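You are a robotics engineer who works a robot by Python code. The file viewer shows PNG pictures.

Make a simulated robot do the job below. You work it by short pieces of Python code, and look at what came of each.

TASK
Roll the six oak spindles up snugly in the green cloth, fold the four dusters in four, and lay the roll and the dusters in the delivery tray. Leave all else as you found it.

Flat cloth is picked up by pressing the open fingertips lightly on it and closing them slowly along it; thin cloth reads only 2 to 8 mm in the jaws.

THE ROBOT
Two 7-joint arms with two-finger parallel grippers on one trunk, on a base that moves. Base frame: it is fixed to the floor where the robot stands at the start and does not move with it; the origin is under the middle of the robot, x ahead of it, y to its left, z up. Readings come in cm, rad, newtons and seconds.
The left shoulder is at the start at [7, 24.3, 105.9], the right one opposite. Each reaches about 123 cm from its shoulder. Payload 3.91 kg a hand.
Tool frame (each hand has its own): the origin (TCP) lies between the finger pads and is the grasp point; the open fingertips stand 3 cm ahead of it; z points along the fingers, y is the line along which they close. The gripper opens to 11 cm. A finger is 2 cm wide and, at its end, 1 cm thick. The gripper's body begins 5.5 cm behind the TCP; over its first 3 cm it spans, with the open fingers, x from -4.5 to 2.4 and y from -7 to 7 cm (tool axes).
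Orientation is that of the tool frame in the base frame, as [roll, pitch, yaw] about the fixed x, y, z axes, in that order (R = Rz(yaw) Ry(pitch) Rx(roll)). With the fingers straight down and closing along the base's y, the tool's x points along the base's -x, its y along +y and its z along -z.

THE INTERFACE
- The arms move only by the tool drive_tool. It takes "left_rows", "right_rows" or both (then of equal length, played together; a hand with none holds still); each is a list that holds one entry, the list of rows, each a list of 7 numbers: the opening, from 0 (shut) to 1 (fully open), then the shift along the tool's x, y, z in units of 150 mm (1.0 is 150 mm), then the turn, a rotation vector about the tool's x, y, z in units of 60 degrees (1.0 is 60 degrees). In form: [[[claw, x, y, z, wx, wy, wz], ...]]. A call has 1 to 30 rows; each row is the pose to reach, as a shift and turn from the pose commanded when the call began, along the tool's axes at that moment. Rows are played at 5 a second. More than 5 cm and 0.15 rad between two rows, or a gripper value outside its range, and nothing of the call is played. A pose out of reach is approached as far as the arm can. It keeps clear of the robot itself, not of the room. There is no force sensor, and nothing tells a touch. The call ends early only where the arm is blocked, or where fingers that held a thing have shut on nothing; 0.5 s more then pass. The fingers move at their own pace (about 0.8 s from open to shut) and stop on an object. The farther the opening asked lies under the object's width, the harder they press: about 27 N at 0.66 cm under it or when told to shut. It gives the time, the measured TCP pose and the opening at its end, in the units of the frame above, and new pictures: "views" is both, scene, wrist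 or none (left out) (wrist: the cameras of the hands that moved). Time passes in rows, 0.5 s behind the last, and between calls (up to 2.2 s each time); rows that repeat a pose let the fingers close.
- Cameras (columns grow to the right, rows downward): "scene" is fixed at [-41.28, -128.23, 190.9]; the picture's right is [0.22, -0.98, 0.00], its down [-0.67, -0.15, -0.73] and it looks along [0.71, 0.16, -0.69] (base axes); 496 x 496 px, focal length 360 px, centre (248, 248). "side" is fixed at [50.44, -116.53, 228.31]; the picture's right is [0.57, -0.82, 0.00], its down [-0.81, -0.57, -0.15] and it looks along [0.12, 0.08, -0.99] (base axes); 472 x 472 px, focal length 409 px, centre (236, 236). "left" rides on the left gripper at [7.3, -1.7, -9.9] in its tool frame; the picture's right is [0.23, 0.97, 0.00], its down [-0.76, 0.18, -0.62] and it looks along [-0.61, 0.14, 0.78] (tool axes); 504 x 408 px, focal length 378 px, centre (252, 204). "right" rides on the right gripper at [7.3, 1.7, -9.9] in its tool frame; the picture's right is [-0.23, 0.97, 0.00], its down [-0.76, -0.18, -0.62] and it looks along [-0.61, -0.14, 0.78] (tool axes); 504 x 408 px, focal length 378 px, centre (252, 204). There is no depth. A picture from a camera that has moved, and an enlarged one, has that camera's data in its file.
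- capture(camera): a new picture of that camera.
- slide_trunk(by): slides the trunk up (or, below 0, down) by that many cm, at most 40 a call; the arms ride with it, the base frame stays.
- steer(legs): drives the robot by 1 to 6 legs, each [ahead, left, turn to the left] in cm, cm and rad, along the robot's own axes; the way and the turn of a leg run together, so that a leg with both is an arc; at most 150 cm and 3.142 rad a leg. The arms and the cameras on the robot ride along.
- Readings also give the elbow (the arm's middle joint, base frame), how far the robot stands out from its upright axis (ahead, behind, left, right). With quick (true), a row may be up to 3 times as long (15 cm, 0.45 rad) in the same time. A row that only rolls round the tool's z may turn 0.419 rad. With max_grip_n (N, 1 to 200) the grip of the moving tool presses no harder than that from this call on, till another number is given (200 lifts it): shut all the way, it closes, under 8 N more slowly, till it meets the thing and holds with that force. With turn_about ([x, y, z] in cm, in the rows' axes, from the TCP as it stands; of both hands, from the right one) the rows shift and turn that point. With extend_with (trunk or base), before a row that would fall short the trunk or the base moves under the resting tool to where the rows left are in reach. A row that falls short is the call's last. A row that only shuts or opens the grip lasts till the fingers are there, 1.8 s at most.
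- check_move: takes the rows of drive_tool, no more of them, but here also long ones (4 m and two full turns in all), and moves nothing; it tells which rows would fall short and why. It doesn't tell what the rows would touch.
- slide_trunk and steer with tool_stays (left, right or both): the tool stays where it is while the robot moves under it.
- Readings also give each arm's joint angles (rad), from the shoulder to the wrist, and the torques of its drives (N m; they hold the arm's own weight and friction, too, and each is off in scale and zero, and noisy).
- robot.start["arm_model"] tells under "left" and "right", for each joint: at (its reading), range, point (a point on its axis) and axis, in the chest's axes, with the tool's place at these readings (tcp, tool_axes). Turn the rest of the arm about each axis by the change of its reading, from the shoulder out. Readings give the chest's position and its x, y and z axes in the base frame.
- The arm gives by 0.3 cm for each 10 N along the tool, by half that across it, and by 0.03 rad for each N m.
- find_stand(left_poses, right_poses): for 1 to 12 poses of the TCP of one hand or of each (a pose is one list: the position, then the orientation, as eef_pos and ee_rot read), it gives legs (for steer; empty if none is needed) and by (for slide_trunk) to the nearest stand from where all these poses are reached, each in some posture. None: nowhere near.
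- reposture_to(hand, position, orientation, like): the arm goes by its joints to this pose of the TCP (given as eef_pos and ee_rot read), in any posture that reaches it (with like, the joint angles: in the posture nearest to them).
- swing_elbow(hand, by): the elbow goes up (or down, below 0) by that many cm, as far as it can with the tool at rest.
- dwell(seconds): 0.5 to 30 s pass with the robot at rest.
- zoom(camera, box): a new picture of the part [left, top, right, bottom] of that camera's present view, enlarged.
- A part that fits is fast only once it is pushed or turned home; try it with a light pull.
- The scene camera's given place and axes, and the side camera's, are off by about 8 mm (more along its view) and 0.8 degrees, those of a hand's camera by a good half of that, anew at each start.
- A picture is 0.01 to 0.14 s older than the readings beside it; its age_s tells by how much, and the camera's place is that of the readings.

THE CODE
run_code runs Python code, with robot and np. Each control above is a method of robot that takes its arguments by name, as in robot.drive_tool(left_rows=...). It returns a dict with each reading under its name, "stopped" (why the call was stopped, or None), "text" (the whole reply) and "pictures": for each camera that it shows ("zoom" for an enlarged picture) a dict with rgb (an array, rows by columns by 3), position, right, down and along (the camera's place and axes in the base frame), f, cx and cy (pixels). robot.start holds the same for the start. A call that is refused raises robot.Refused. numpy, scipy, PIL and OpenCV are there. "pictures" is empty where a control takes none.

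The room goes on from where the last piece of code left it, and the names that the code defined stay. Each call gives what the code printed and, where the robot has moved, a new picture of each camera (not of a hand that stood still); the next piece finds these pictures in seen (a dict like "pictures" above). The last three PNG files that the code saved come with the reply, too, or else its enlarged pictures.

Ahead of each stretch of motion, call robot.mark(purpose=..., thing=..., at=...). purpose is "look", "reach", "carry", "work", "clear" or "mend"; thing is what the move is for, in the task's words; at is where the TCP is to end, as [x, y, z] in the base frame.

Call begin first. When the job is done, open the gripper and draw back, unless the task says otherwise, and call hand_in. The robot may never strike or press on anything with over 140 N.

Request:
begin()

```text
The code runs in /workdir/runs/start0.
time_s: 0.0
left_eef_pos: [73.7, -10.83, 100.83]
left_ee_rot: [3.14, 0.0, 3.142]
left_finger_gap: 10.99
left_joint angles: [1.707, 0.311, -1.466, 1.662, 1.707, -1.7, 1.367]
left_joint torques: [62.66, 2.82, 17.43, -1.39, -0.17, -0.43, -0.41]
left_elbow: [59.1, 37.2, 113.5]
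right_eef_pos: [8.29, -79.71, 98.21]
right_ee_rot: [3.14, -0.002, -3.142]
right_finger_gap: 10.99
right_joint angles: [1.847, 0.513, 1.333, 2.147, 1.321, 1.527, 0.459]
right_joint torques: [22.5, -8.23, -15.77, -4.32, 0.16, -0.16, -0.01]
right_elbow: [50.4, -53.9, 119.1]
trunk travel left (down, up): [-50.4, 43.6]
robot x, y, heading: [-0.03, 0.36, -0.001]
stands out: [79.0, 27.0, 44.0, 87.0]
chest position: [0.93, -0.4, 105.82]
chest axes: [[1.0, 0.0002, -0.0088], [-0.0002, 1.0, 0.0037], [0.0088, -0.0037, 1.0]]
at 0 s; pictures: scene, right, left, side
```

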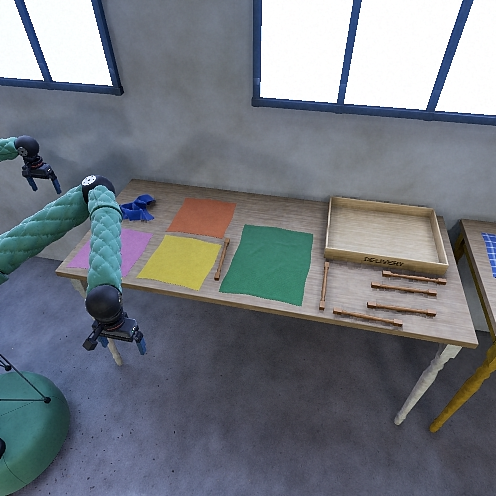

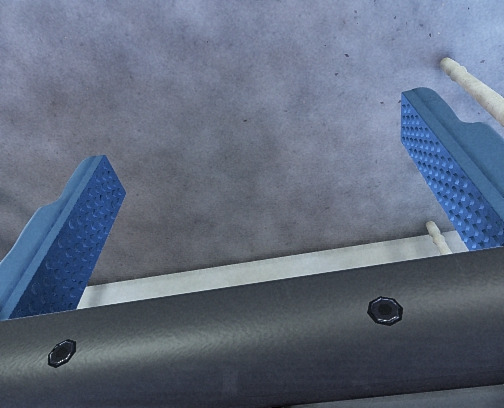

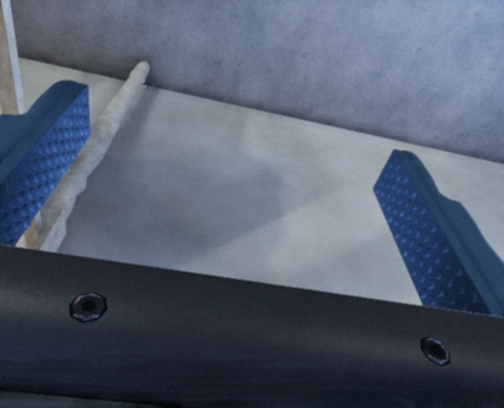

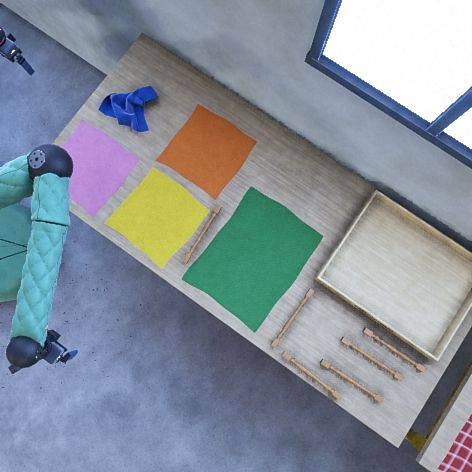

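```python
import json
from PIL import Image
print({k:(v if k not in('pictures','text') else None) for k,v in robot.start.items()})
P=robot.start['pictures']
for k,v in P.items():
    print(k,{a:b for a,b in v.items() if a!='rgb'})
z=robot.zoom(camera='side',box=[60,40,270,250]); Image.fromarray(z['pictures']['zoom']['rgb']).save('a.png')
print({a:b for a,b in z['pictures']['zoom'].items() if a!='rgb'}, z['pictures']['zoom']['rgb'].shape)
z=robot.zoom(camera='side',box=[250,180,472,430]); Image.fromarray(z['pictures']['zoom']['rgb']).save('b.png')
z=robot.zoom(camera='scene',box=[50,160,270,330]); Image.fromarray(z['pictures']['zoom']['rgb']).save('c.png')
```

```text
{'stopped': None, 'text': None, 'time_s': 0.0, 'left_eef_pos': [73.7, -10.83, 100.83], 'left_ee_rot': [3.14, 0.0, 3.142], 'left_finger_gap': 10.99, 'left_joint angles': [1.707, 0.311, -1.466, 1.662, 1.707, -1.7, 1.367], 'left_joint torques': [62.66, 2.82, 17.43, -1.39, -0.17, -0.43, -0.41], 'left_elbow': [59.1, 37.2, 113.5], 'right_eef_pos': [8.29, -79.71, 98.21], 'right_ee_rot': [3.14, -0.002, -3.142], 'right_finger_gap': 10.99, 'right_joint angles': [1.847, 0.513, 1.333, 2.147, 1.321, 1.527, 0.459], 'right_joint torques': [22.5, -8.23, -15.77, -4.32, 0.16, -0.16, -0.01], 'right_elbow': [50.4, -53.9, 119.1], 'trunk travel left (down, up)': [-50.4, 43.6], 'robot x, y, heading': [-0.03, 0.36, -0.001], 'stands out': [79.0, 27.0, 44.0, 87.0], 'chest position': [0.93, -0.4, 105.82], 'chest axes': [[1.0, 0.0002, -0.0088], [-0.0002, 1.0, 0.0037], [0.0088, -0.0037, 1.0]], 'pictures': None, 'arm_model': {'left': {'at': [1.7078, 0.30997, -1.4666, 1.66138, 1.70693, -1.69943, 1.36729], 'range': [[-1.15192, 2.96706], [-0.40143, 2.56563], [-2.56563, 2.56563], [0.03491, 2.51327], [-2.86234, 2.86234], [-2.00713, 2.00713],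 [-3.00197, 3.00197]], 'point': [[6.07, 15.98, 0.07], [6.07, 24.65, 0.04], [21.36, 29.6, 2.26], [58.08, 37.66, 8.01], [64.83, 22.97, 10.77], [71.58, -9.97, 15.43], [71.67, -10.0, 9.93]], 'axis': [[0.0, -1.0, 0.0037], [-0.1452, 0.0037, 0.9894], [-0.9422, -0.3056, -0.1372], [0.1758, -0.1027, -0.979], [-0.1986, 0.9704, -0.1375], [-0.9791, -0.2027, -0.016], [-0.0176, 0.0059, 0.9998]], 'slides': [False, False, False, False, False, False, False], 'tcp': [71.91, -10.08, -3.56], 'tool_axes': [[-0.9998, -0.0006, -0.0176], [-0.0005, 1.0, -0.0059], [0.0176, -0.0059, -0.9998]]}, 'right': {'at': [1.84673, 0.5126, 1.33273, 2.14623, 1.32121, 1.52804, 0.45972], 'range': [[-1.15192, 2.96706], [-0.40143, 2.56563], [-2.56563, 2.56563], [0.03491, 2.51327], [-2.86234, 2.86234], [-2.00713, 2.00713], [-3.00197, 3.00197]], 'point': [[6.07, -15.19, 0.19], [6.07, -23.85, 0.22], [19.64, -31.8, 4.22], [49.35, -53.47, 13.91], [36.61, -63.79, 14.01], [6.24, -78.86, 12.17], [6.33, -78.89, 6.67]], 'axis': [[0.0, -1.0, 0.0037], [0.281, -0.0036, -0.9597], [0.8363, -0.4896, 0.2467], [0.1621, -0.2091, -0.9644], [-0.8945, -0.4437, -0.0541], [0.4437, -0.8961, 0.0127], [0.0157, -0.0063, -0.9999]], 'slides': [False, False, False, False, False, False, False], 'tcp': [6.54, -78.98, -6.82], 'tool_axes': [[-0.9999, -0.0002, -0.0157], [-0.0001, 1.0, -0.0063], [0.0157, -0.0063, -0.9999]]}}}
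scene {'position': array([ -41.28, -128.23,  190.9 ]), 'right': array([ 0.2162, -0.9764,  0.    ]), 'down': array([-0.6706, -0.1485, -0.7268]), 'along': array([ 0.7096,  0.1571, -0.6868]), 'f': 360.3, 'cx': 248.0, 'cy': 248.0, 'age_s': 0.077}
right {'position': array([  1.03, -78.04, 108.19]), 'right': array([2.272e-01, 9.738e-01, 7.000e-04]), 'down': array([ 0.7623, -0.1782,  0.6222]), 'along': array([ 0.606 , -0.1408, -0.7828]), 'f': 377.6, 'cx': 252.0, 'cy': 204.0, 'age_s': 0.075}
left {'position': array([ 66.44, -12.74, 110.71]), 'right': array([-0.2276,  0.9738,  0.001 ]), 'down': array([0.7611, 0.1773, 0.624 ]), 'along': array([ 0.6074,  0.1429, -0.7815]), 'f': 377.6, 'cx': 252.0, 'cy': 204.0, 'age_s': 0.096}
side {'position': array([  50.44, -116.53,  228.31]), 'right': array([ 0.5716, -0.8205,  0.    ]), 'down': array([-0.8115, -0.5653, -0.1483]), 'along': array([ 0.1217,  0.0848, -0.9889]), 'f': 409.4, 'cx': 236.0, 'cy': 236.0, 'age_s': 0.074}
{'position': array([  50.44, -116.53,  228.31]), 'right': array([ 0.5716, -0.8205,  0.    ]), 'down': array([-0.8115, -0.5653, -0.1483]), 'along': array([ 0.1217,  0.0848, -0.9889]), 'f': 920.1, 'cx': 395.6, 'cy': 440.5, 'age_s': 0.074} (472, 472, 3)
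at 0 s; pictures: a.png, b.png, c.png
```

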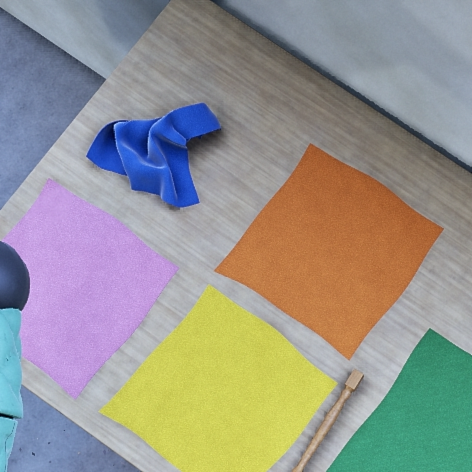

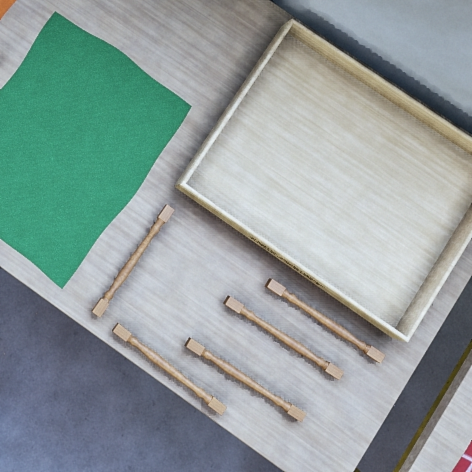

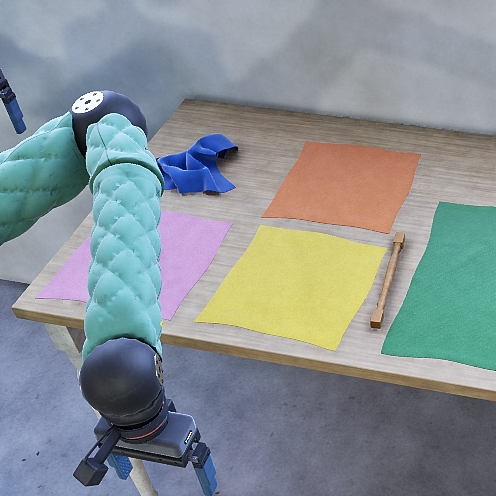

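```python
import cv2
def ray(c,u,v):
    d=np.array(c['along'])+np.array(c['right'])*(u-c['cx'])/c['f']+np.array(c['down'])*(v-c['cy'])/c['f']
    return np.array(c['position'],float),d/np.linalg.norm(d)
def onz(c,u,v,z):
    o,d=ray(c,u,v); return o+d*(z-o[2])/d[2]
def tri(*obs):
    A=np.zeros((3,3));b=np.zeros(3);R=[]
    for c,u,v in obs:
        o,d=ray(c,u,v);M=np.eye(3)-np.outer(d,d);A+=M;b+=M@o;R.append((o,M))
    p=np.linalg.solve(A,b)
    return p,[round(float(np.linalg.norm(M@(p-o))),2) for o,M in R]
def proj(c,p):
    q=np.array(p,float)-np.array(c['position']);w=q@np.array(c['along'])
    return np.array([c['cx']+c['f']*(q@np.array(c['right']))/w,c['cy']+c['f']*(q@np.array(c['down']))/w])
def zoom(cam,box,name=None):
    z=robot.zoom(camera=cam,box=box)['pictures']['zoom']
    if name: Image.fromarray(z['rgb']).save(name)
    return z
sc=P['scene'];sd=P['side']
np.set_printoptions(precision=2,suppress=True)
pairs={'gFL':((244,225),(250,186)),'gFR':((314,233),(323,236)),'gNR':((302,305),(255,332)),'gNL':((219,291),(182,278)),
'oFL':((186,198),(198,104)),'oFR':((236,203),(257,142)),'oNL':((166,231),(156,160)),'yNL':((137,278),(105,223)),'yNR':((200,290),(162,268)),
'tFL':((132,179),(141,33)),'tNR':((477,346),(398,447)),'trayFL':((329,196),(376,190)),'trayNL':((323,248),(316,279)),'trayNR':((448,266),(437,360))}
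for k,(a,b) in pairs.items():
    print(k,*tri((sc,*a),(sd,*b)))
zoom('scene',[290,170,496,376],'a.png');zoom('side',[85,70,175,160],'b.png');zoom('scene',[100,175,180,255],'c.png')
```

```text
gFL [ 86.81 -97.72  81.52] [0.21, 0.21]
gFR [  86.2  -130.24   83.11] [0.55, 0.55]
gNR [  44.5  -129.35   82.63] [0.6, 0.6]
gNL [ 45.1  -97.14  81.72] [0.32, 0.32]
oFL [102.12 -63.16  81.16] [0.29, 0.29]
oFR [102.06 -90.21  82.23] [0.07, 0.07]
oNL [ 75.05 -63.13  81.23] [0.15, 0.15]
yNL [ 45.23 -62.17  80.81] [0.38, 0.38]
yNR [ 43.96 -89.44  81.75] [0.59, 0.59]
tFL [113.66 -27.16  80.54] [0.27, 0.27]
tNR [  40.72 -190.06   81.65] [0.36, 0.36]
trayFL [ 109.14 -135.49   88.54] [0.05, 0.05]
trayNL [  71.02 -135.19   88.71] [0.09, 0.09]
trayNR [  71.66 -183.42   88.13] [0.5, 0.5]
at 0 s; pictures: a.png, b.png, c.png
```

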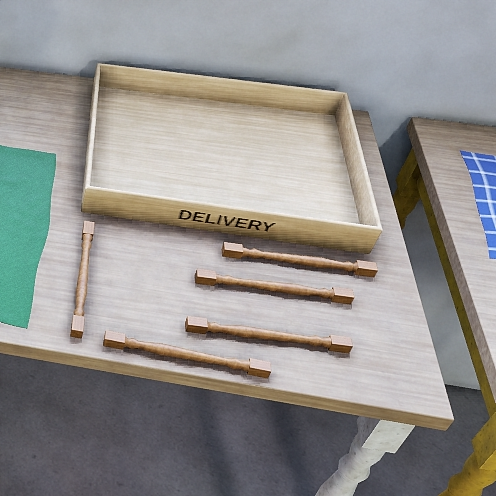

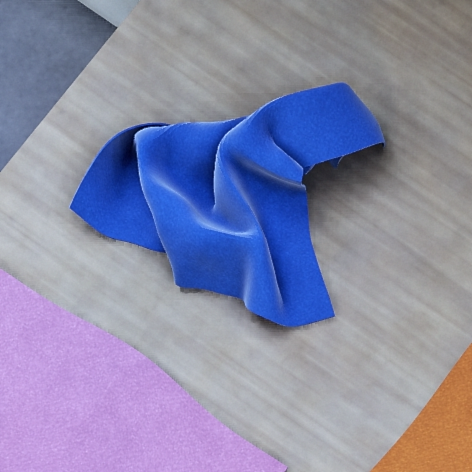

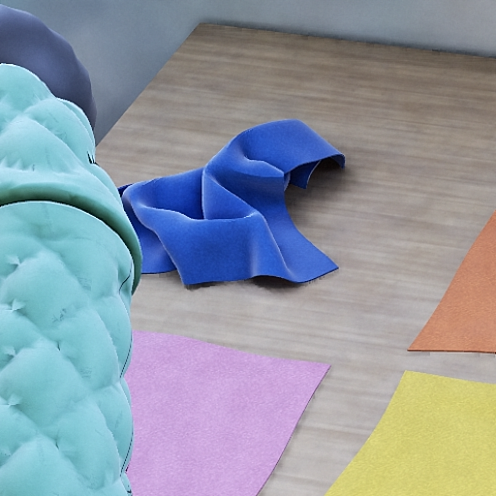

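```python
import time
def ortho(c,x0,x1,y0,y1,z,s=10,grid=5):
    # image: up = +x, right = -y
    H=int((x1-x0)*s);W=int((y1-y0)*s)
    X=x1-(np.arange(H)+.5)/s;Y=y1-(np.arange(W)+.5)/s
    YY,XX=np.meshgrid(Y,X)
    q=np.stack([XX,YY,np.full_like(XX,z)],-1)-np.array(c['position'])
    w=q@np.array(c['along'])
    u=c['cx']+c['f']*(q@np.array(c['right']))/w;v=c['cy']+c['f']*(q@np.array(c['down']))/w
    u[w<=0]=-100
    im=cv2.remap(np.ascontiguousarray(c['rgb']),(u-.5).astype('f4'),(v-.5).astype('f4'),cv2.INTER_CUBIC)
    if grid:
        ov=im.copy()
        for x in range(int(np.ceil(x0/grid))*grid,int(x1)+1,grid):
            r=int(round((x1-x)*s));cv2.line(ov,(0,r),(W,r),(255,255,255),1);cv2.putText(im,str(x),(2,r-2),0,.4,(255,0,0),1);cv2.putText(ov,str(x),(2,r-2),0,.4,(255,0,0),1)
        for y in range(int(np.ceil(y0/grid))*grid,int(y1)+1,grid):
            r=int(round((y1-y)*s));cv2.line(ov,(r,0),(r,H),(255,255,255),1);cv2.putText(im,str(y),(r+2,12),0,.35,(255,0,0),1);cv2.putText(ov,str(y),(r+2,12),0,.35,(255,0,0),1)
        im=cv2.addWeighted(im,.7,ov,.3,0)
    return im
def save(im,n): Image.fromarray(im).save(n)
def zbox(cam,c,x0,x1,y0,y1,z,m=2):
    pts=np.array([proj(c,[x,y,z]) for x in(x0,x1) for y in (y0,y1)])
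    lo=pts.min(0)-m;hi=pts.max(0)+m;ce=(lo+hi)/2;h=max(hi-lo)/2
    H,W=c['rgb'].shape[:2];h=min(h,min(H,W)/2)
    ce=np.clip(ce,[h,h],[W-h,H-h])
    return [int(ce[0]-h),int(ce[1]-h),int(ce[0]+h),int(ce[1]+h)]
z1=zoom('side',[262,275,432,445]);save(ortho(z1,38,75,-185,-128,83.8,16),'a.png')
z2=zoom('scene',[305,225,455,375]);save(ortho(z2,38,75,-185,-128,83.8,16),'b.png')
z3=zoom('side',[315,320,395,400],'c.png')
```

```text
at 0 s; pictures: a.png, b.png, c.png
```

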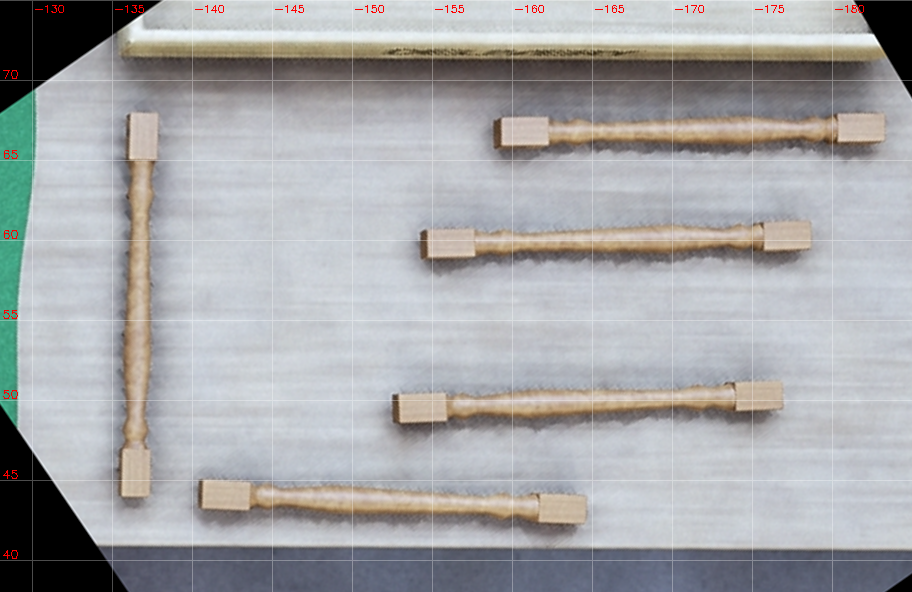

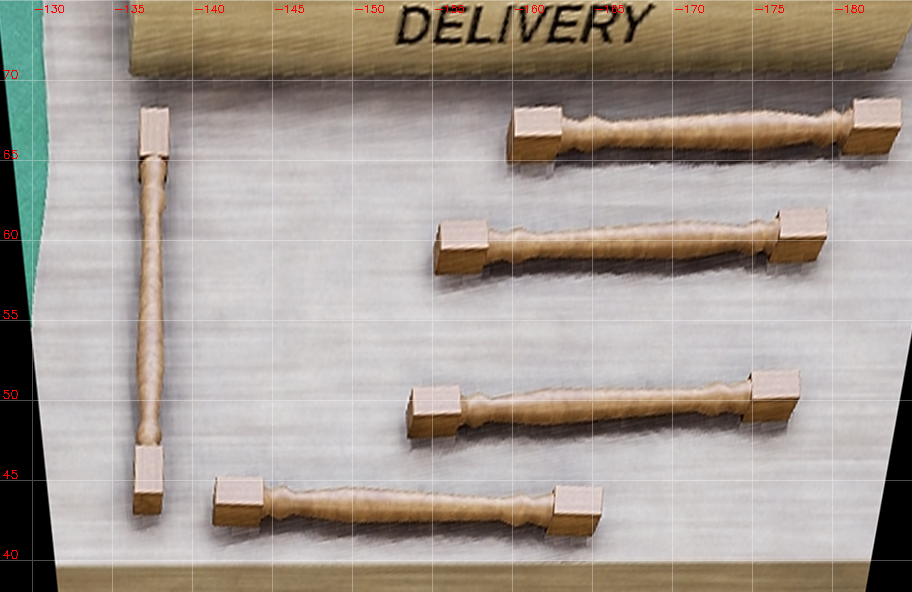

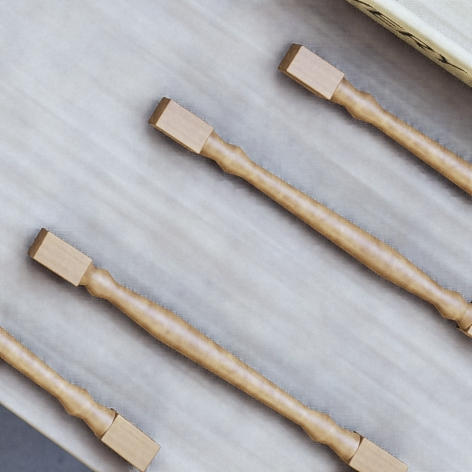

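```python
from scipy.spatial.transform import Rotation as Rot, Slerp
from scipy.optimize import least_squares
AM=robot.start['arm_model']
S=dict(robot.start)
def fk(h,q,cp=None,ca=None):
    m=AM[h];R=np.eye(3);t=np.zeros(3);pts=[]
    for i in range(7):
        p=np.array(m['point'][i]);a=np.array(m['axis'][i]);a=a/np.linalg.norm(a)
        pts.append(R@p+t)
        Ri=Rot.from_rotvec(a*(q[i]-m['at'][i])).as_matrix()
        t=R@(p-Ri@p)+t;R=R@Ri
    tcp=R@np.array(m['tcp'])+t;T=R@np.array(m['tool_axes']).T
    cp=np.array(S['chest position'] if cp is None else cp);C=np.array(S['chest axes'] if ca is None else ca).T
    return C@tcp+cp,C@T,np.array(pts)@C.T+cp
def ik(h,p,T,q0,cp=None,w=0.3,ez=None):
    rg=np.array(AM[h]['range'])
    def f(q):
        a,b,pts=fk(h,q,cp)
        r=[a-p,30*Rot.from_matrix(b@T.T).as_rotvec(),w*(q-q0)]
        if ez is not None:r.append([0.2*(pts[3][2]-ez)])
        return np.concatenate(r)
    s=least_squares(f,np.clip(q0,rg[:,0]+.02,rg[:,1]-.02),bounds=(rg[:,0]+.01,rg[:,1]-.01))
    return s.x,np.linalg.norm(s.fun[:6]),fk(h,s.x,cp)[2][3]
def RY(yaw_deg,tilt=0,tdir=0):
    # fingers down, tool x heading yaw; then the wrist leans by tilt toward heading tdir
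    R=Rot.from_euler('xyz',[np.pi,0,np.radians(yaw_deg)])
    ax=np.array([-np.sin(np.radians(tdir)),np.cos(np.radians(tdir)),0])
    return (Rot.from_rotvec(ax*np.radians(tilt))*R).as_matrix()
qL=np.array(S['left_joint angles']);qR=np.array(S['right_joint angles'])
for up in (0,15,25):
  cp=np.array([0.93,-113.9,105.8+up]);print('trunk',up)
  for nm,p,T in [('F',[66.8,-171,84.5],RY(-90)),('C',[43.6,-153,84.5],RY(-90)),('near',[46,-126,84.5],RY(-90)),('far',[86,-126,84.5],RY(-90)),('tilt+',[66,-126,88],RY(-90,45,0)),('tilt-',[50,-126,86],RY(-90,45,180))]:
    for q0 in ([1.2,0.8,-1.3,1.8,1.5,-1.5,1.0],[1.2,0.8,-1.3,1.8,-1.5,1.5,1.0]):
        q,e,el=ik('right',np.array(p),T,np.array(q0),cp,ez=cp[2]+3);print(nm,q,round(e,2),el)
print(robot.check_move(right_rows=[[[1,-45/15,25/15,0,0,0,-1.5]]])['text'])
```

```text
trunk 0
F [ 1.85  1.37 -1.94  1.85  1.6  -1.47 -1.1 ] 0.01 [  20.79 -190.1   108.51]
F [ 1.86  1.37 -1.94  1.85 -1.54  1.47  2.04] 0.01 [  20.81 -190.1   108.52]
C [ 2.43  1.53 -2.51  2.5   1.53 -1.5  -0.61] 0.18 [  12.32 -191.67  107.43]
C [ 2.42  1.53 -2.5   2.5  -1.61  1.5   2.53] 0.17 [  12.32 -191.67  107.41]
near [ 1.66  0.85 -1.73  2.48  1.53 -1.47  0.07] 0.0 [  45.52 -175.78  108.74]
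near [ 1.72  0.9  -1.79  2.44 -1.54  1.4   2.99] 4.47 [  43.07 -177.97  110.36]
far [ 1.64  0.58 -1.72  1.54  1.63 -1.46 -0.62] 0.01 [  54.18 -164.3   108.73]
far [ 1.64  0.58 -1.72  1.54 -1.51  1.46  2.52] 0.01 [  54.18 -164.29  108.74]
tilt+ [ 1.65  0.65 -1.76  1.72  2.3  -1.81 -0.47] 0.01 [  52.27 -167.44  108.68]
tilt+ [ 1.65  0.65 -1.76  1.72 -0.84  1.81  2.67] 0.01 [  52.28 -167.41  108.79]
tilt- [ 1.66  0.74 -1.84  2.5   0.76 -1.62  0.27] 6.82 [  49.41 -171.39  108.76]
tilt- [ 1.11  0.76 -1.26  2.5  -2.52  1.85  2.99] 7.09 [  44.59 -172.64   88.33]
trunk 15
F [ 1.85  1.29 -2.25  1.8   1.55 -1.16 -1.09] 0.01 [  24.58 -188.95  123.54]
F [ 1.85  1.29 -2.25  1.8  -1.59  1.16  2.05] 0.01 [  24.59 -188.95  123.54]
C [ 2.06  1.42 -2.56  2.43  1.22 -1.2  -0.53] 0.05 [  17.38 -190.91  122.89]
C [ 2.06  1.42 -2.56  2.43 -1.92  1.2   2.61] 0.04 [  17.38 -190.91  122.9 ]
near [ 1.69  0.73 -2.15  2.41  1.24 -1.18  0.15] 0.0 [  49.18 -171.68  123.72]
near [ 1.25  0.9  -1.66  2.38 -1.91  1.46  2.99] 3.71 [  41.75 -177.63  109.03]
far [ 1.66  0.5  -2.05  1.48  1.7  -1.15 -0.63] 0.01 [  56.04 -160.68  123.66]
far [ 1.66  0.5  -2.05  1.48 -1.44  1.14  2.51] 0.01 [  56.05 -160.65  123.7 ]
tilt+ [ 1.67  0.55 -2.08  1.66  2.29 -1.56 -0.67] 0.01 [  54.66 -163.44  123.62]
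tilt+ [ 1.67  0.55 -2.08  1.65 -0.85  1.56  2.47] 0.0 [  54.69 -163.37  123.73]
tilt- [ 1.69  0.59 -2.35  2.5   0.33 -1.51  0.64] 1.47 [  53.28 -165.84  123.74]
tilt- [ 0.87  0.87 -1.4   2.5  -2.85  1.63  2.99] 3.84 [  36.11 -176.78   97.06]
trunk 25
F [ 1.81  1.18 -2.43  1.72  1.57 -0.92 -1.07] 0.01 [  30.   -186.76  133.56]
F [ 1.81  1.18 -2.43  1.72 -1.57  0.92  2.07] 0.01 [  30.01 -186.75  133.57]
C [ 1.82  1.29 -2.56  2.33  1.05 -1.   -0.42] 0.04 [  24.05 -189.19  131.98]
C [ 1.82  1.29 -2.56  2.33 -2.09  1.    2.72] 0.04 [  24.05 -189.19  131.99]
near [ 1.69  0.58 -2.4   2.31  1.08 -0.96  0.28] 0.0 [  53.67 -165.18  133.7 ]
near [ 1.13  0.86 -1.74  2.29 -2.08  1.37  2.99] 3.09 [  41.19 -176.35  114.17]
far [ 1.67  0.37 -2.31  1.4   1.83 -0.91 -0.67] 0.01 [  58.34 -154.95  133.57]
far [ 1.67  0.37 -2.31  1.4  -1.31  0.9   2.47] 0.01 [  58.36 -154.87  133.64]
tilt+ [ 1.67  0.42 -2.32  1.57  2.38 -1.37 -0.83] 0.01 [  57.41 -157.52  133.52]
tilt+ [ 1.68  0.42 -2.33  1.56 -0.76  1.37  2.31] 0.01 [  57.46 -157.36  133.68]
tilt- [ 1.65  0.44 -2.56  2.4   0.19 -1.48  0.86] 0.14 [  57.  -158.7  131.5]
tilt- [ 0.82  0.89 -1.48  2.4  -2.85  1.49  2.99] 6.83 [  34.23 -177.46  105.98]
every row is in reach
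at 0 s; pictures: scene, side
```

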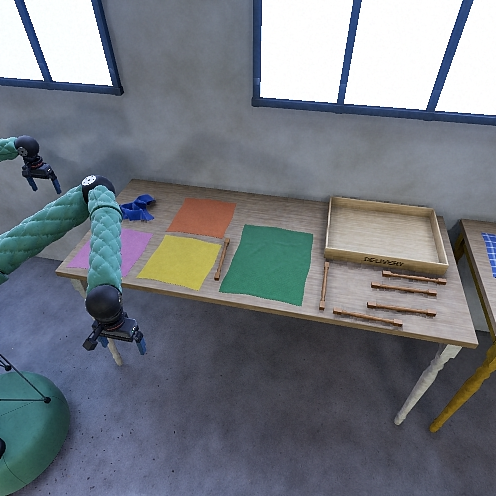

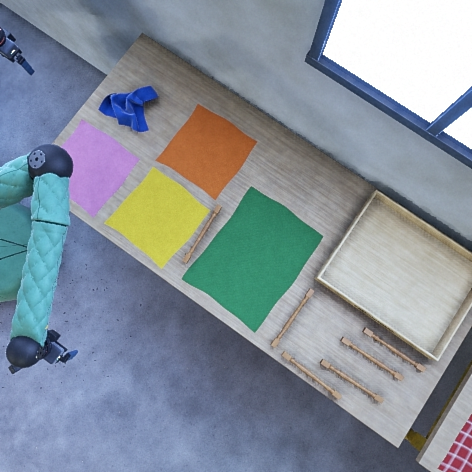

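```python
# reference pictures of the untouched table (robot stands still)
REF={}
for nm,cam,box in [('sd_a','side',[50,70,170,230]),('sd_b','side',[95,95,275,275]),('sd_c','side',[170,175,340,345]),('sd_d','side',[262,275,432,445]),('sd_e','side',[290,180,472,362]),
                   ('sc_a','scene',[60,180,180,300]),('sc_b','scene',[130,185,250,305]),('sc_c','scene',[205,200,335,330]),('sc_d','scene',[310,190,470,350])]:
    REF[nm]=zoom(cam,box)
LOG=[]
def upd(r):
    global S
    S={**S,**{k:v for k,v in r.items() if k not in('pictures',)}}
    LOG.append({k:v for k,v in r.items() if k not in('pictures','text')})
    return r
def pose(h):
    return np.array(S[h+'_eef_pos'],float),Rot.from_euler('xyz',S[h+'_ee_rot']).as_matrix()
def brief():
    print('t',S['time_s'],'stopped',S.get('stopped'),'base',S['robot x, y, heading'])
    for h in('left','right'):
        print(' ',h,S[h+'_eef_pos'],S[h+'_ee_rot'],'gap',S[h+'_finger_gap'],'elbow',S[h+'_elbow'],'q',S[h+'_joint angles'])
robot.mark(purpose='reach',thing='oak spindle',at=[66.9,-171.1,85.0])
upd(robot.slide_trunk(by=22));brief()
upd(robot.steer(legs=[[-10,-113.8,0]]));brief()
print(S['text'])
```

```text
t 3.2 stopped None base [-0.03, 0.36, -0.001]
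  left [73.78, -10.86, 122.75] [3.138, -0.002, 3.142] gap 10.99 elbow [59.1, 37.3, 135.5] q [1.707, 0.312, -1.468, 1.665, 1.707, -1.7, 1.37]
  right [8.4, -79.78, 120.11] [3.14, -0.003, -3.142] gap 10.99 elbow [50.4, -54.0, 141.09] q [1.845, 0.515, 1.335, 2.147, 1.321, 1.527, 0.457]
t 11.8 stopped None base [-10.67, -114.99, -0.016]
  left [62.86, -126.8, 122.85] [3.138, 0.0, 3.129] gap 10.99 elbow [48.8, -78.4, 135.5] q [1.707, 0.312, -1.466, 1.667, 1.707, -1.7, 1.37]
  right [-3.37, -194.89, 120.17] [3.14, -0.003, 3.129] gap 10.99 elbow [39.0, -169.7, 141.1] q [1.847, 0.515, 1.333, 2.147, 1.321, 1.527, 0.457]
time_s: 11.8
left_eef_pos: [62.86, -126.8, 122.85]
left_ee_rot: [3.138, 0.0, 3.129]
left_finger_gap: 10.99
left_joint angles: [1.707, 0.312, -1.466, 1.667, 1.707, -1.7, 1.37]
left_joint torques: [62.0, 2.77, 17.13, -1.68, -0.07, -0.52, -0.43]
left_elbow: [48.8, -78.4, 135.5]
right_eef_pos: [-3.37, -194.89, 120.17]
right_ee_rot: [3.14, -0.003, 3.129]
right_finger_gap: 10.99
right_joint angles: [1.847, 0.515, 1.333, 2.147, 1.321, 1.527, 0.457]
right_joint torques: [21.98, -10.74, -16.46, -5.22, 0.08, -0.1, -0.02]
right_elbow: [39.0, -169.7, 141.1]
trunk travel left (down, up): [-72.4, 21.6]
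robot x, y, heading: [-10.67, -114.99, -0.016]
stands out: [79.0, 27.0, 44.0, 87.0]
chest position: [-9.59, -115.53, 127.87]
chest axes: [[0.9999, -0.0121, -0.0087], [0.0121, 0.9999, 0.0039], [0.0087, -0.004, 1.0]]
at 12 s; pictures: scene, right, left, side, 019_zoom.png, 020_zoom.png, 021_zoom.png
```

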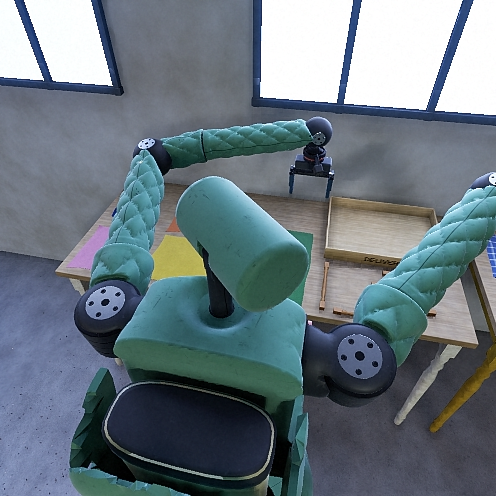

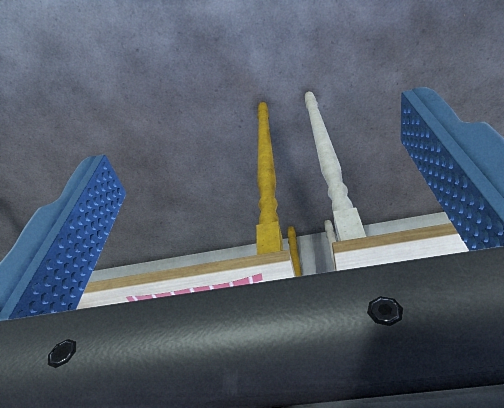

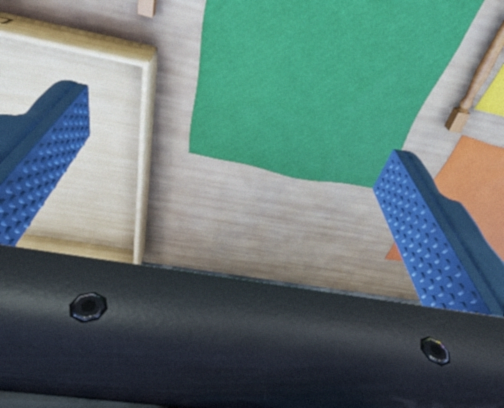

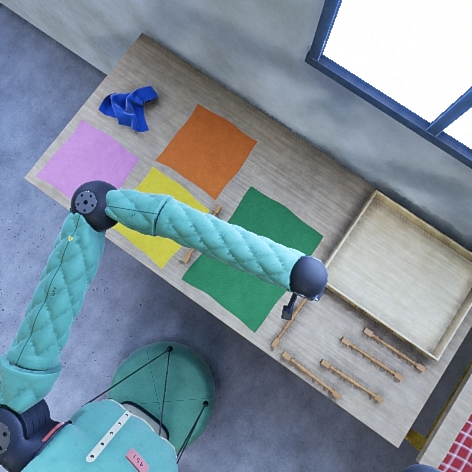

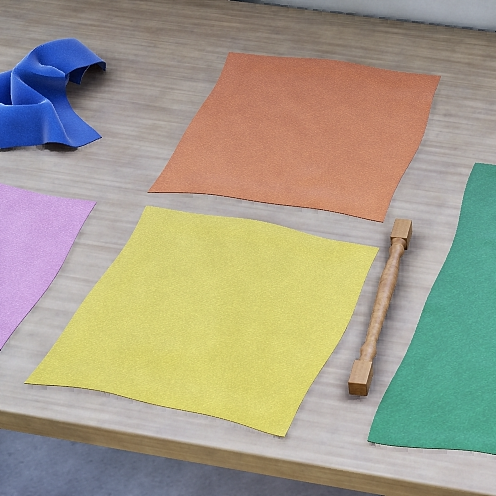

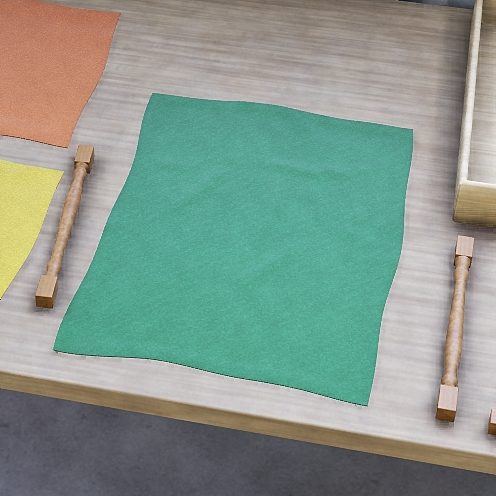

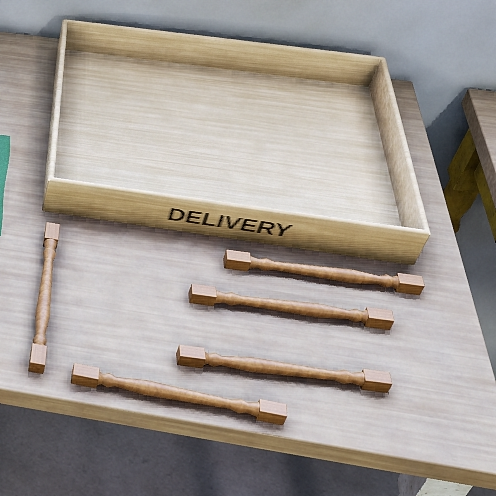

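```python
IMG={'L0':seen['left']}
for nm,box in [('L0a',[130,0,330,200]),('L0b',[330,40,504,280])]:
    IMG[nm]=zoom('left',box)
p=np.array([66.0,-172.0,101.0]);T=RY(-90)
q,e,el=ik('right',p,T,np.array([1.7,1.0,-2.0,1.6,1.6,-1.1,-1.0]),ez=122);print(q,e,el)
q0=np.array(S['right_joint angles'])
for s in np.linspace(0,1,6):
    a,b,pts=fk('right',q0+(q-q0)*s);print(round(s,1),a,pts[3])
try:
    upd(robot.reposture_to(hand='right',position=list(p),orientation=list(Rot.from_matrix(T).as_euler('xyz')),like=[float(x) for x in q]));brief()
except robot.Refused as ex: print('REFUSED',ex)
```

```text
[ 1.29  1.18 -1.35  1.61  1.46 -1.53 -1.16] 0.002821844034958887 [  18.74 -188.4   122.17]
0.0 [  -4.22 -194.52  120.63] [  39.16 -169.76  141.13]
0.2 [ -19.75 -197.    156.44] [  36.27 -174.72  137.34]
0.4 [  -0.9  -178.55  192.82] [  33.17 -178.68  133.58]
0.6 [  44.65 -157.68  191.71] [  29.59 -182.11  129.61]
0.8 [  75.98 -155.54  148.75] [  24.96 -185.33  125.58]
1.0 [  66. -172.  101.] [  18.74 -188.4   122.17]
REFUSED it found no way there; nothing moved
at 12 s; pictures: scene, side, 025_zoom.png, 026_zoom.png
```

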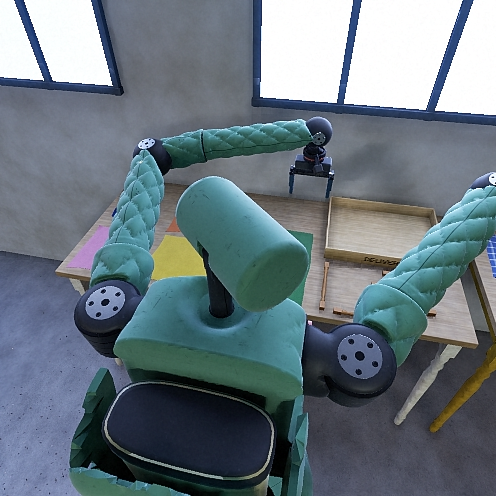

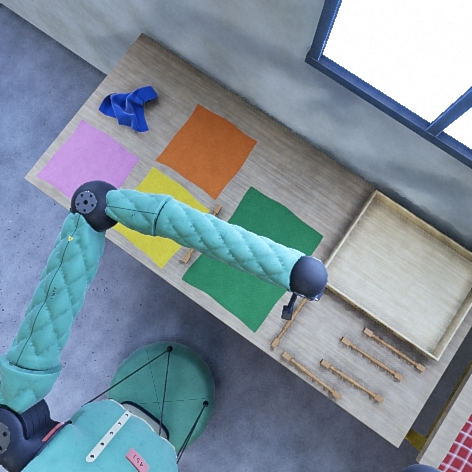

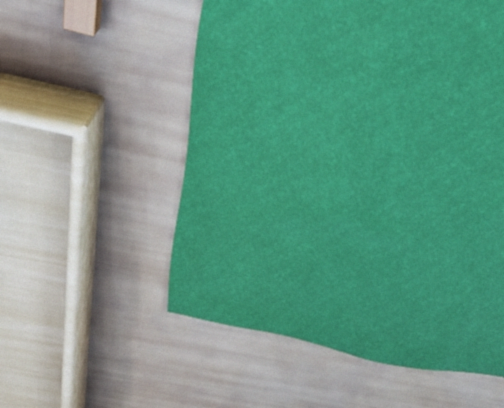

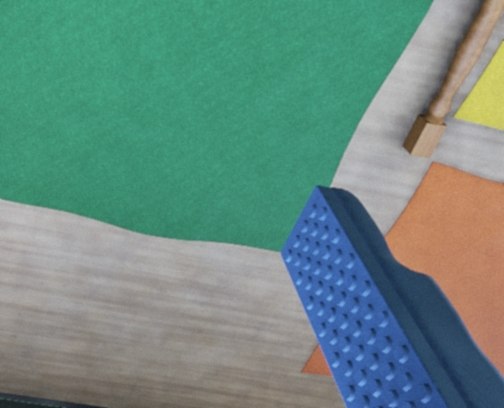

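```python
done=False
cands=[]
for sg in (-1,1):
  for p in ([66,-172,106.],[70,-176,112.]):
    for ez in (128,110):
        q0=np.array([1.5,1.0,-1.6,1.6,1.6,-1.3,-1.0]) if sg<0 else np.array([1.5,1.0,-1.6,1.6,-1.6,1.3,2.0])
        q,e,el=ik('right',np.array(p),RY(-90),q0,ez=ez);cands.append((p,q,el))
for p,q,el in cands:
    t0=time.time()
    try:
        upd(robot.reposture_to(hand='right',position=list(map(float,p)),orientation=list(Rot.from_matrix(RY(-90)).as_euler('xyz')),like=[float(x) for x in q]));print('OK',p,q);brief();done=True;break
    except robot.Refused as ex: print('REFUSED',p,q,el,ex,round(time.time()-t0,1))
```

```text
REFUSED [66, -172, 106.0] [ 1.58  1.19 -1.64  1.62  1.57 -1.51 -1.16] [  18.88 -188.68  127.99] it found no way there; nothing moved 0.5
REFUSED [66, -172, 106.0] [ 0.84  1.02 -0.58  1.62  1.21 -1.9  -1.23] [  19.92 -184.83  110.19] it found no way there; nothing moved 0.5
REFUSED [70, -176, 112.0] [ 1.56  1.14 -1.5   1.46  1.56 -1.63 -1.26] [  21.35 -187.46  128.03] it found no way there; nothing moved 0.4
REFUSED [70, -176, 112.0] [ 0.95  0.95 -0.54  1.46  1.14 -2.   -1.35] [  24.28 -182.82  111.58] it found no way there; nothing moved 0.4
REFUSED [66, -172, 106.0] [ 1.58  1.19 -1.64  1.62 -1.57  1.51  1.99] [  18.89 -188.67  127.99] it found no way there; nothing moved 0.5
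REFUSED [66, -172, 106.0] [ 0.84  1.02 -0.58  1.62 -1.93  1.9   1.92] [  19.93 -184.82  110.18] it found no way there; nothing moved 0.5
REFUSED [70, -176, 112.0] [ 1.56  1.14 -1.5   1.46 -1.58  1.63  1.88] [  21.36 -187.46  128.02] it found no way there; nothing moved 0.4
REFUSED [70, -176, 112.0] [ 0.96  0.95 -0.54  1.46 -2.    2.    1.79] [  24.28 -182.83  111.59] it found no way there; nothing moved 0.5
at 12 s; pictures: scene, side
```

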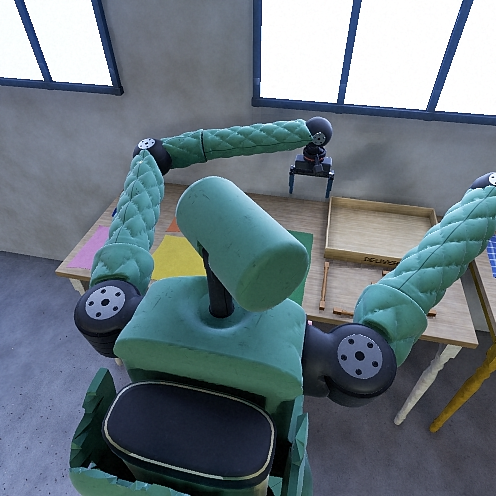

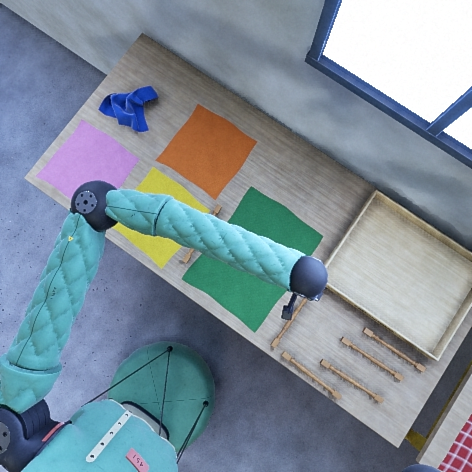

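```python
from scipy.optimize import differential_evolution, minimize
cp=np.array(S['chest position']);C=np.array(S['chest axes']).T
def fkb(h,Q):
    m=AM[h];n=len(Q);R=np.tile(np.eye(3),(n,1,1));t=np.zeros((n,3));pts=[]
    for i in range(7):
        p=np.array(m['point'][i]);a=np.array(m['axis'][i]);a=a/np.linalg.norm(a)
        pts.append(R@p+t)
        Ri=Rot.from_rotvec(np.outer(Q[:,i]-m['at'][i],a)).as_matrix()
        t=np.einsum('nij,nj->ni',R,p-Ri@p)+t;R=R@Ri
    tcp=R@np.array(m['tcp'])+t
    return tcp@C.T+cp,np.stack(pts,1)@C.T+cp
def segdev(P_):
    a,b=P_[0],P_[-1];d=b-a;s=np.clip((P_-a)@d/(d@d+1e-9),0,1)
    return np.linalg.norm(P_-a-np.outer(s,d),axis=1).max(), min(a[2],b[2])-P_[:,2].min()
q0=np.array(S['right_joint angles']);ss=np.linspace(0,1,13)[:,None]
rg=np.array(AM['right']['range'])
def plan(qf,verbose=False):
    def cost(qm,vb=False):
        c=0
        for a,b in((q0,qm),(qm,qf)):
            t,pts=fkb('right',a+(b-a)*ss);dv,sk=segdev(t)
            L=np.linalg.norm(np.diff(t,axis=0),axis=1).sum()
            low=min(t[:,2].min()-100,pts[:,5,2].min()-105,pts[:,3,2].min()-100)
            c+=L+8*np.abs(b-a).max()+20*max(0,dv-16.5)+20*max(0,sk-2.5)+20*max(0,-low)+20*max(0,t[:,0].max()-98)
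            if vb:print(' len',round(L),'dev',round(dv,1),'sink',round(sk,1),'low',round(low,1),'end',t[-1],'elbow',pts[-1,3])
        return c
    bd=[(0.3,2.3),(0,1.6),(-2,2),(0.45,2.2),(-2.5,2.5),(-1.9,1.9),(-2.5,2.5)]
    r=differential_evolution(cost,bd,seed=0,maxiter=60,popsize=10,tol=1e-3,polish=False)
    print('cost',round(r.fun),r.x);cost(r.x,True);return r.x
res=[]
for sg in(-1,1):
    qq=np.array([1.5,1.0,-1.6,1.6,1.6,-1.3,-1.0]) if sg<0 else np.array([1.5,1.0,-1.6,1.6,-1.6,1.3,2.0])
    qf,e,el=ik('right',np.array([66,-172,102.]),RY(-90),qq,ez=118);print(qf,el)
    res.append((plan(qf),qf))
```

```text
[ 1.1   1.15 -1.07  1.61  1.39 -1.64 -1.18] [  18.58 -187.83  118.14]
cost 346 [ 0.3   1.32  1.49  0.45  2.49 -1.89 -1.9 ]
 len 78 dev 16.7 sink 0.0 low 12.1 end [   5.57 -233.69  139.95] elbow [  -1.25 -192.79  118.64]
 len 108 dev 21.9 sink 0.0 low 2.0 end [  66. -172.  102.] elbow [  18.58 -187.83  118.14]
[ 1.1   1.15 -1.07  1.61 -1.76  1.64  1.97] [  18.59 -187.82  118.13]
cost 174 [0.3  1.17 0.93 0.98 0.13 1.89 0.51]
 len 57 dev 16.4 sink 0.0 low 8.8 end [  17.93 -216.95  145.8 ] elbow [   3.25 -190.43  110.94]
 len 88 dev 16.6 sink 0.0 low 2.0 end [  66. -172.  102.] elbow [  18.59 -187.82  118.13]
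at 12 s; pictures: none, as the robot has not moved
```

```python
qf,e,el=ik('right',np.array([65.5,-168,100.5]),RY(90),np.array([1.1,1.15,-1.07,1.61,-1.76,1.64,-1.17]),ez=118);print(qf,e,el)
qm=plan(qf)
pm,Tm,_=fk('right',qm);print(pm,Rot.from_matrix(Tm).as_euler('xyz'))
try:
    upd(robot.reposture_to(hand='right',position=list(map(float,pm)),orientation=list(map(float,Rot.from_matrix(Tm).as_euler('xyz'))),like=[float(x) for x in qm]));brief()
    upd(robot.reposture_to(hand='right',position=[65.5,-168,100.5],orientation=list(map(float,Rot.from_matrix(RY(90)).as_euler('xyz'))),like=[float(x) for x in qf]));brief()
except robot.Refused as ex: print('REFUSED',ex)
```

```text
[ 1.11  1.14 -1.12  1.67 -1.75  1.61 -1.1 ] 0.0003831134448852535 [  19.39 -187.41  117.99]
cost 182 [ 0.3   1.25  0.76  0.79  0.4   1.9  -0.84]
 len 59 dev 16.3 sink 0.0 low 11.3 end [  17.88 -222.86  145.42] elbow [   2.4  -191.72  115.01]
 len 94 dev 16.4 sink 0.0 low 0.5 end [  65.5 -168.   100.5] elbow [  19.39 -187.41  117.99]
[  17.88 -222.86  145.42] [ 0.52 -0.54 -2.11]
REFUSED it found no way there; nothing moved
at 12 s; pictures: scene, side
```

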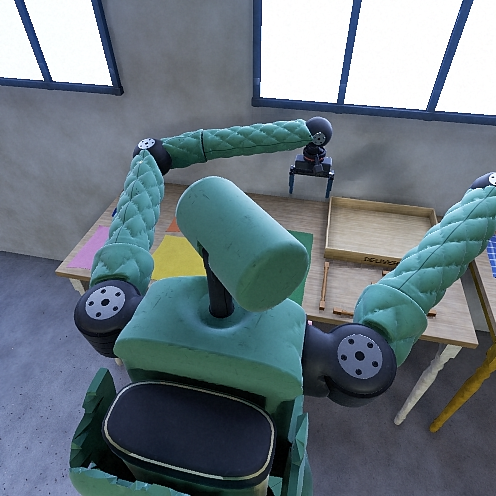

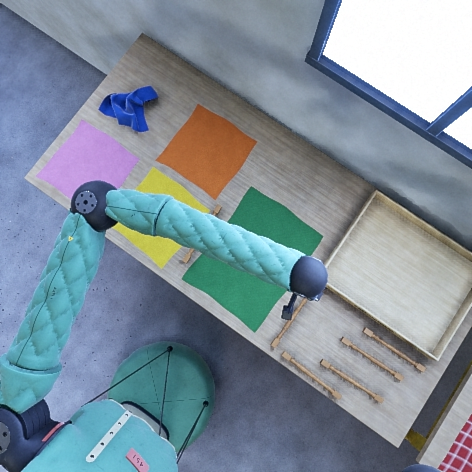

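```python
def rows_from(p0,T0,poses):
    out=[]
    for p,T,g in poses:
        out.append([float(g)]+[float(x) for x in T0.T@(np.array(p)-p0)/15]+[float(x) for x in Rot.from_matrix(T0.T@T).as_rotvec()/(np.pi/3)])
    return out
def chk(h,poses):
    p0,T0=pose(h)
    try:
        r=robot.check_move(**{h+'_rows':[rows_from(p0,T0,[(p,T,1) for p,T in poses])]})
        print({k:v for k,v in r.items() if k not in('pictures',)})
    except robot.Refused as ex: print('REFUSED',ex)
chk('right',[([30,-190,110],RY(-140)),([66,-171,100],RY(-90)),([66,-171,85],RY(-90)),([60,-140,95],RY(-90)),([61,-113,86],RY(-90)),([46,-126,85],RY(-90)),([86,-126,85],RY(-90))])
chk('right',[([30,-190,110],RY(-140)),([66,-171,100],RY(-90)),([66,-171,85],RY(0)),([60,-140,95],RY(90)),([61,-113,86],RY(90)),([46,-126,85],RY(90)),([86,-126,85],RY(90))])
chk('right',[([30,-190,110],RY(-140)),([66,-171,100],RY(-90)),([66,-171,85],RY(0)),([60,-140,95],RY(90)),([61,-113,86],RY(90)),([60,-90,86],RY(90))])
```

```text
{'stopped': None, 'text': 'right hand would fall short: row 4, 5, 6, 7 (row 4: the arm would meet the other arm; short by 17.0 cm and 0.0 rad; another posture of the arm reaches the last pose; with extend_with the robot looks for a place from which the rows are in reach)', 'right hand would fall short': 'row 4, 5, 6, 7 (row 4: the arm would meet the other arm; short by 17.0 cm and 0.0 rad; another posture of the arm reaches the last pose; with extend_with the robot looks for a place from which the rows are in reach)'}
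{'stopped': None, 'text': 'right hand would fall short: row 3, 4, 5, 6, 7 (row 3: joint 7 at its end (1 is at the shoulder); short by 6.3 cm and 2.007 rad; another posture of the arm reaches the last pose; with extend_with the robot looks for a place from which the rows are in reach)', 'right hand would fall short': 'row 3, 4, 5, 6, 7 (row 3: joint 7 at its end (1 is at the shoulder); short by 6.3 cm and 2.007 rad; another posture of the arm reaches the last pose; with extend_with the robot looks for a place from which the rows are in reach)'}
{'stopped': None, 'text': 'right hand would fall short: row 3, 4, 5, 6 (row 3: joint 7 at its end (1 is at the shoulder); short by 6.3 cm and 2.007 rad; another posture of the arm reaches the last pose; with extend_with the robot looks for a place from which the rows are in reach)', 'right hand would fall short': 'row 3, 4, 5, 6 (row 3: joint 7 at its end (1 is at the shoulder); short by 6.3 cm and 2.007 rad; another posture of the arm reaches the last pose; with extend_with the robot looks for a place from which the rows are in reach)'}
at 12 s; pictures: scene, side
```

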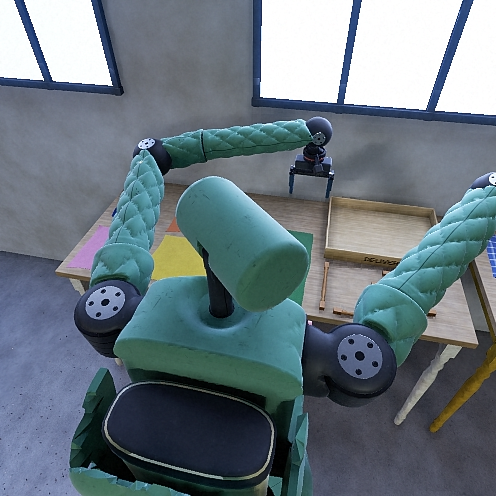

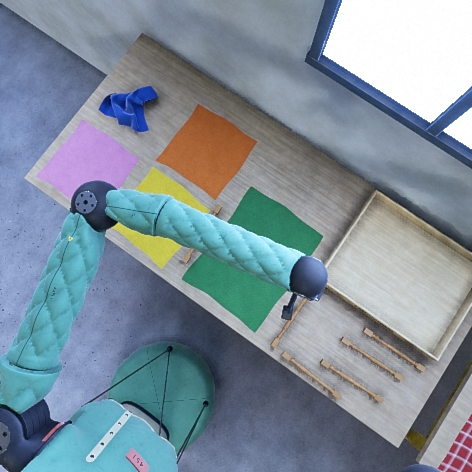

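```python
def fkb2(h,Q):
    m=AM[h];n=len(Q);R=np.tile(np.eye(3),(n,1,1));t=np.zeros((n,3));pts=[]
    for i in range(7):
        p=np.array(m['point'][i]);a=np.array(m['axis'][i]);a=a/np.linalg.norm(a)
        pts.append(R@p+t)
        Ri=Rot.from_rotvec(np.outer(Q[:,i]-m['at'][i],a)).as_matrix()
        t=np.einsum('nij,nj->ni',R,p-Ri@p)+t;R=R@Ri
    tcp=R@np.array(m['tcp'])+t
    zz=(R@np.array(m['tool_axes'][2]))@C.T
    return tcp@C.T+cp,np.stack(pts,1)@C.T+cp,zz
def plan2(q0,qf,nv,dmax=13,j6=1.65,zmax=-0.3,it=150,seed=0):
    def cost(x,vb=False):
        qs=[q0]+list(x.reshape(nv,7))+[qf];c=0
        for a,b in zip(qs[:-1],qs[1:]):
            t,pts,zz=fkb2('right',a+(b-a)*ss);dv,sk=segdev(t)
            L=np.linalg.norm(np.diff(t,axis=0),axis=1).sum()
            low=min(t[:,2].min()-100,pts[:,5,2].min()-105,pts[:,3,2].min()-92)
            c+=L+8*np.abs(b-a).max()+20*max(0,dv-dmax)+20*max(0,sk-2)+20*max(0,-low)+20*max(0,t[:,0].max()-98)+100*max(0,zz[:,2].max()-zmax)
            if vb:print(' len',round(L),'dev',round(dv,1),'sink',round(sk,1),'low',round(low,1),'end',t[-1],'elbow',pts[-1,3],'zz',zz[:,2].max().round(2),b)
        return c
    bd=[(-0.2,2.3),(0,1.5),(-2,2),(0.45,2.2),(-2.5,2.5),(-j6,j6),(-2.5,2.5)]*nv
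    r=differential_evolution(cost,bd,seed=seed,maxiter=it,popsize=8,tol=1e-3,polish=False)
    print('cost',round(r.fun));cost(r.x,True);return r.x.reshape(nv,7)
t0=time.time()
v1=plan2(q0,qf,1,dmax=16,it=80);print(time.time()-t0)
v2=plan2(q0,qf,2,dmax=14,it=120);print(time.time()-t0)
```

```text
cost 262
 len 55 dev 17.1 sink 0.1 low 4.1 end [   4.15 -170.3   145.9 ] elbow [  -9.22 -185.09   99.21] zz 0.02 [-0.19  0.94  1.37  2.2   0.1   1.65 -0.74]
 len 87 dev 16.0 sink 0.0 low 0.5 end [  65.5 -168.   100.5] elbow [  19.39 -187.41  117.99] zz -0.0 [ 1.11  1.14 -1.12  1.67 -1.75  1.61 -1.1 ]
1.7878904342651367
cost 162
 len 34 dev 4.4 sink 0.0 low 20.6 end [   3.67 -174.5   145.32] elbow [  45.89 -159.85  120.76] zz -0.62 [ 1.38  0.33  0.78  2.2   0.52  1.65 -0.17]
 len 50 dev 14.0 sink 0.0 low 18.2 end [  32.18 -153.62  137.52] elbow [   4.08 -192.52  120.22] zz -0.3 [ 0.51  1.36  0.1   2.2  -0.53  1.65 -0.3 ]
 len 53 dev 4.0 sink 0.0 low 0.5 end [  65.5 -168.   100.5] elbow [  19.39 -187.41  117.99] zz -0.61 [ 1.11  1.14 -1.12  1.67 -1.75  1.61 -1.1 ]
9.647787809371948
at 12 s; pictures: none, as the robot has not moved
```

```python
def repo(h,q=None,p=None,T=None):
    if p is None: p,T,_=fk(h,q)
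    return upd(robot.reposture_to(hand=h,position=list(map(float,p)),orientation=list(map(float,Rot.from_matrix(T).as_euler('xyz'))),like=[float(x) for x in q]))
try:
    try:
        repo('right',v2[1]);print('direct to second via')
    except robot.Refused as ex:
        print('direct refused');repo('right',v2[0]);brief();repo('right',v2[1])
    brief()
    repo('right',qf,[65.5,-168,100.5],RY(90));brief()
except robot.Refused as ex: print('REFUSED',ex)
```

```text
direct refused
t 18.0 stopped None base [-10.67, -114.98, -0.016]
  left [62.86, -126.72, 122.85] [3.14, 0.0, 3.129] gap 10.99 elbow [48.9, -78.7, 135.5] q [1.707, 0.305, -1.468, 1.66, 1.707, -1.7, 1.37]
  right [3.6, -174.48, 145.31] [2.449, -0.621, -2.52] gap 10.99 elbow [12.5, -134.3, 179.4] q [2.85, -0.164, 1.822, 2.206, 2.717, -1.515, -1.66]
REFUSED it found no way there; nothing moved
at 18 s; pictures: scene, right, side
```

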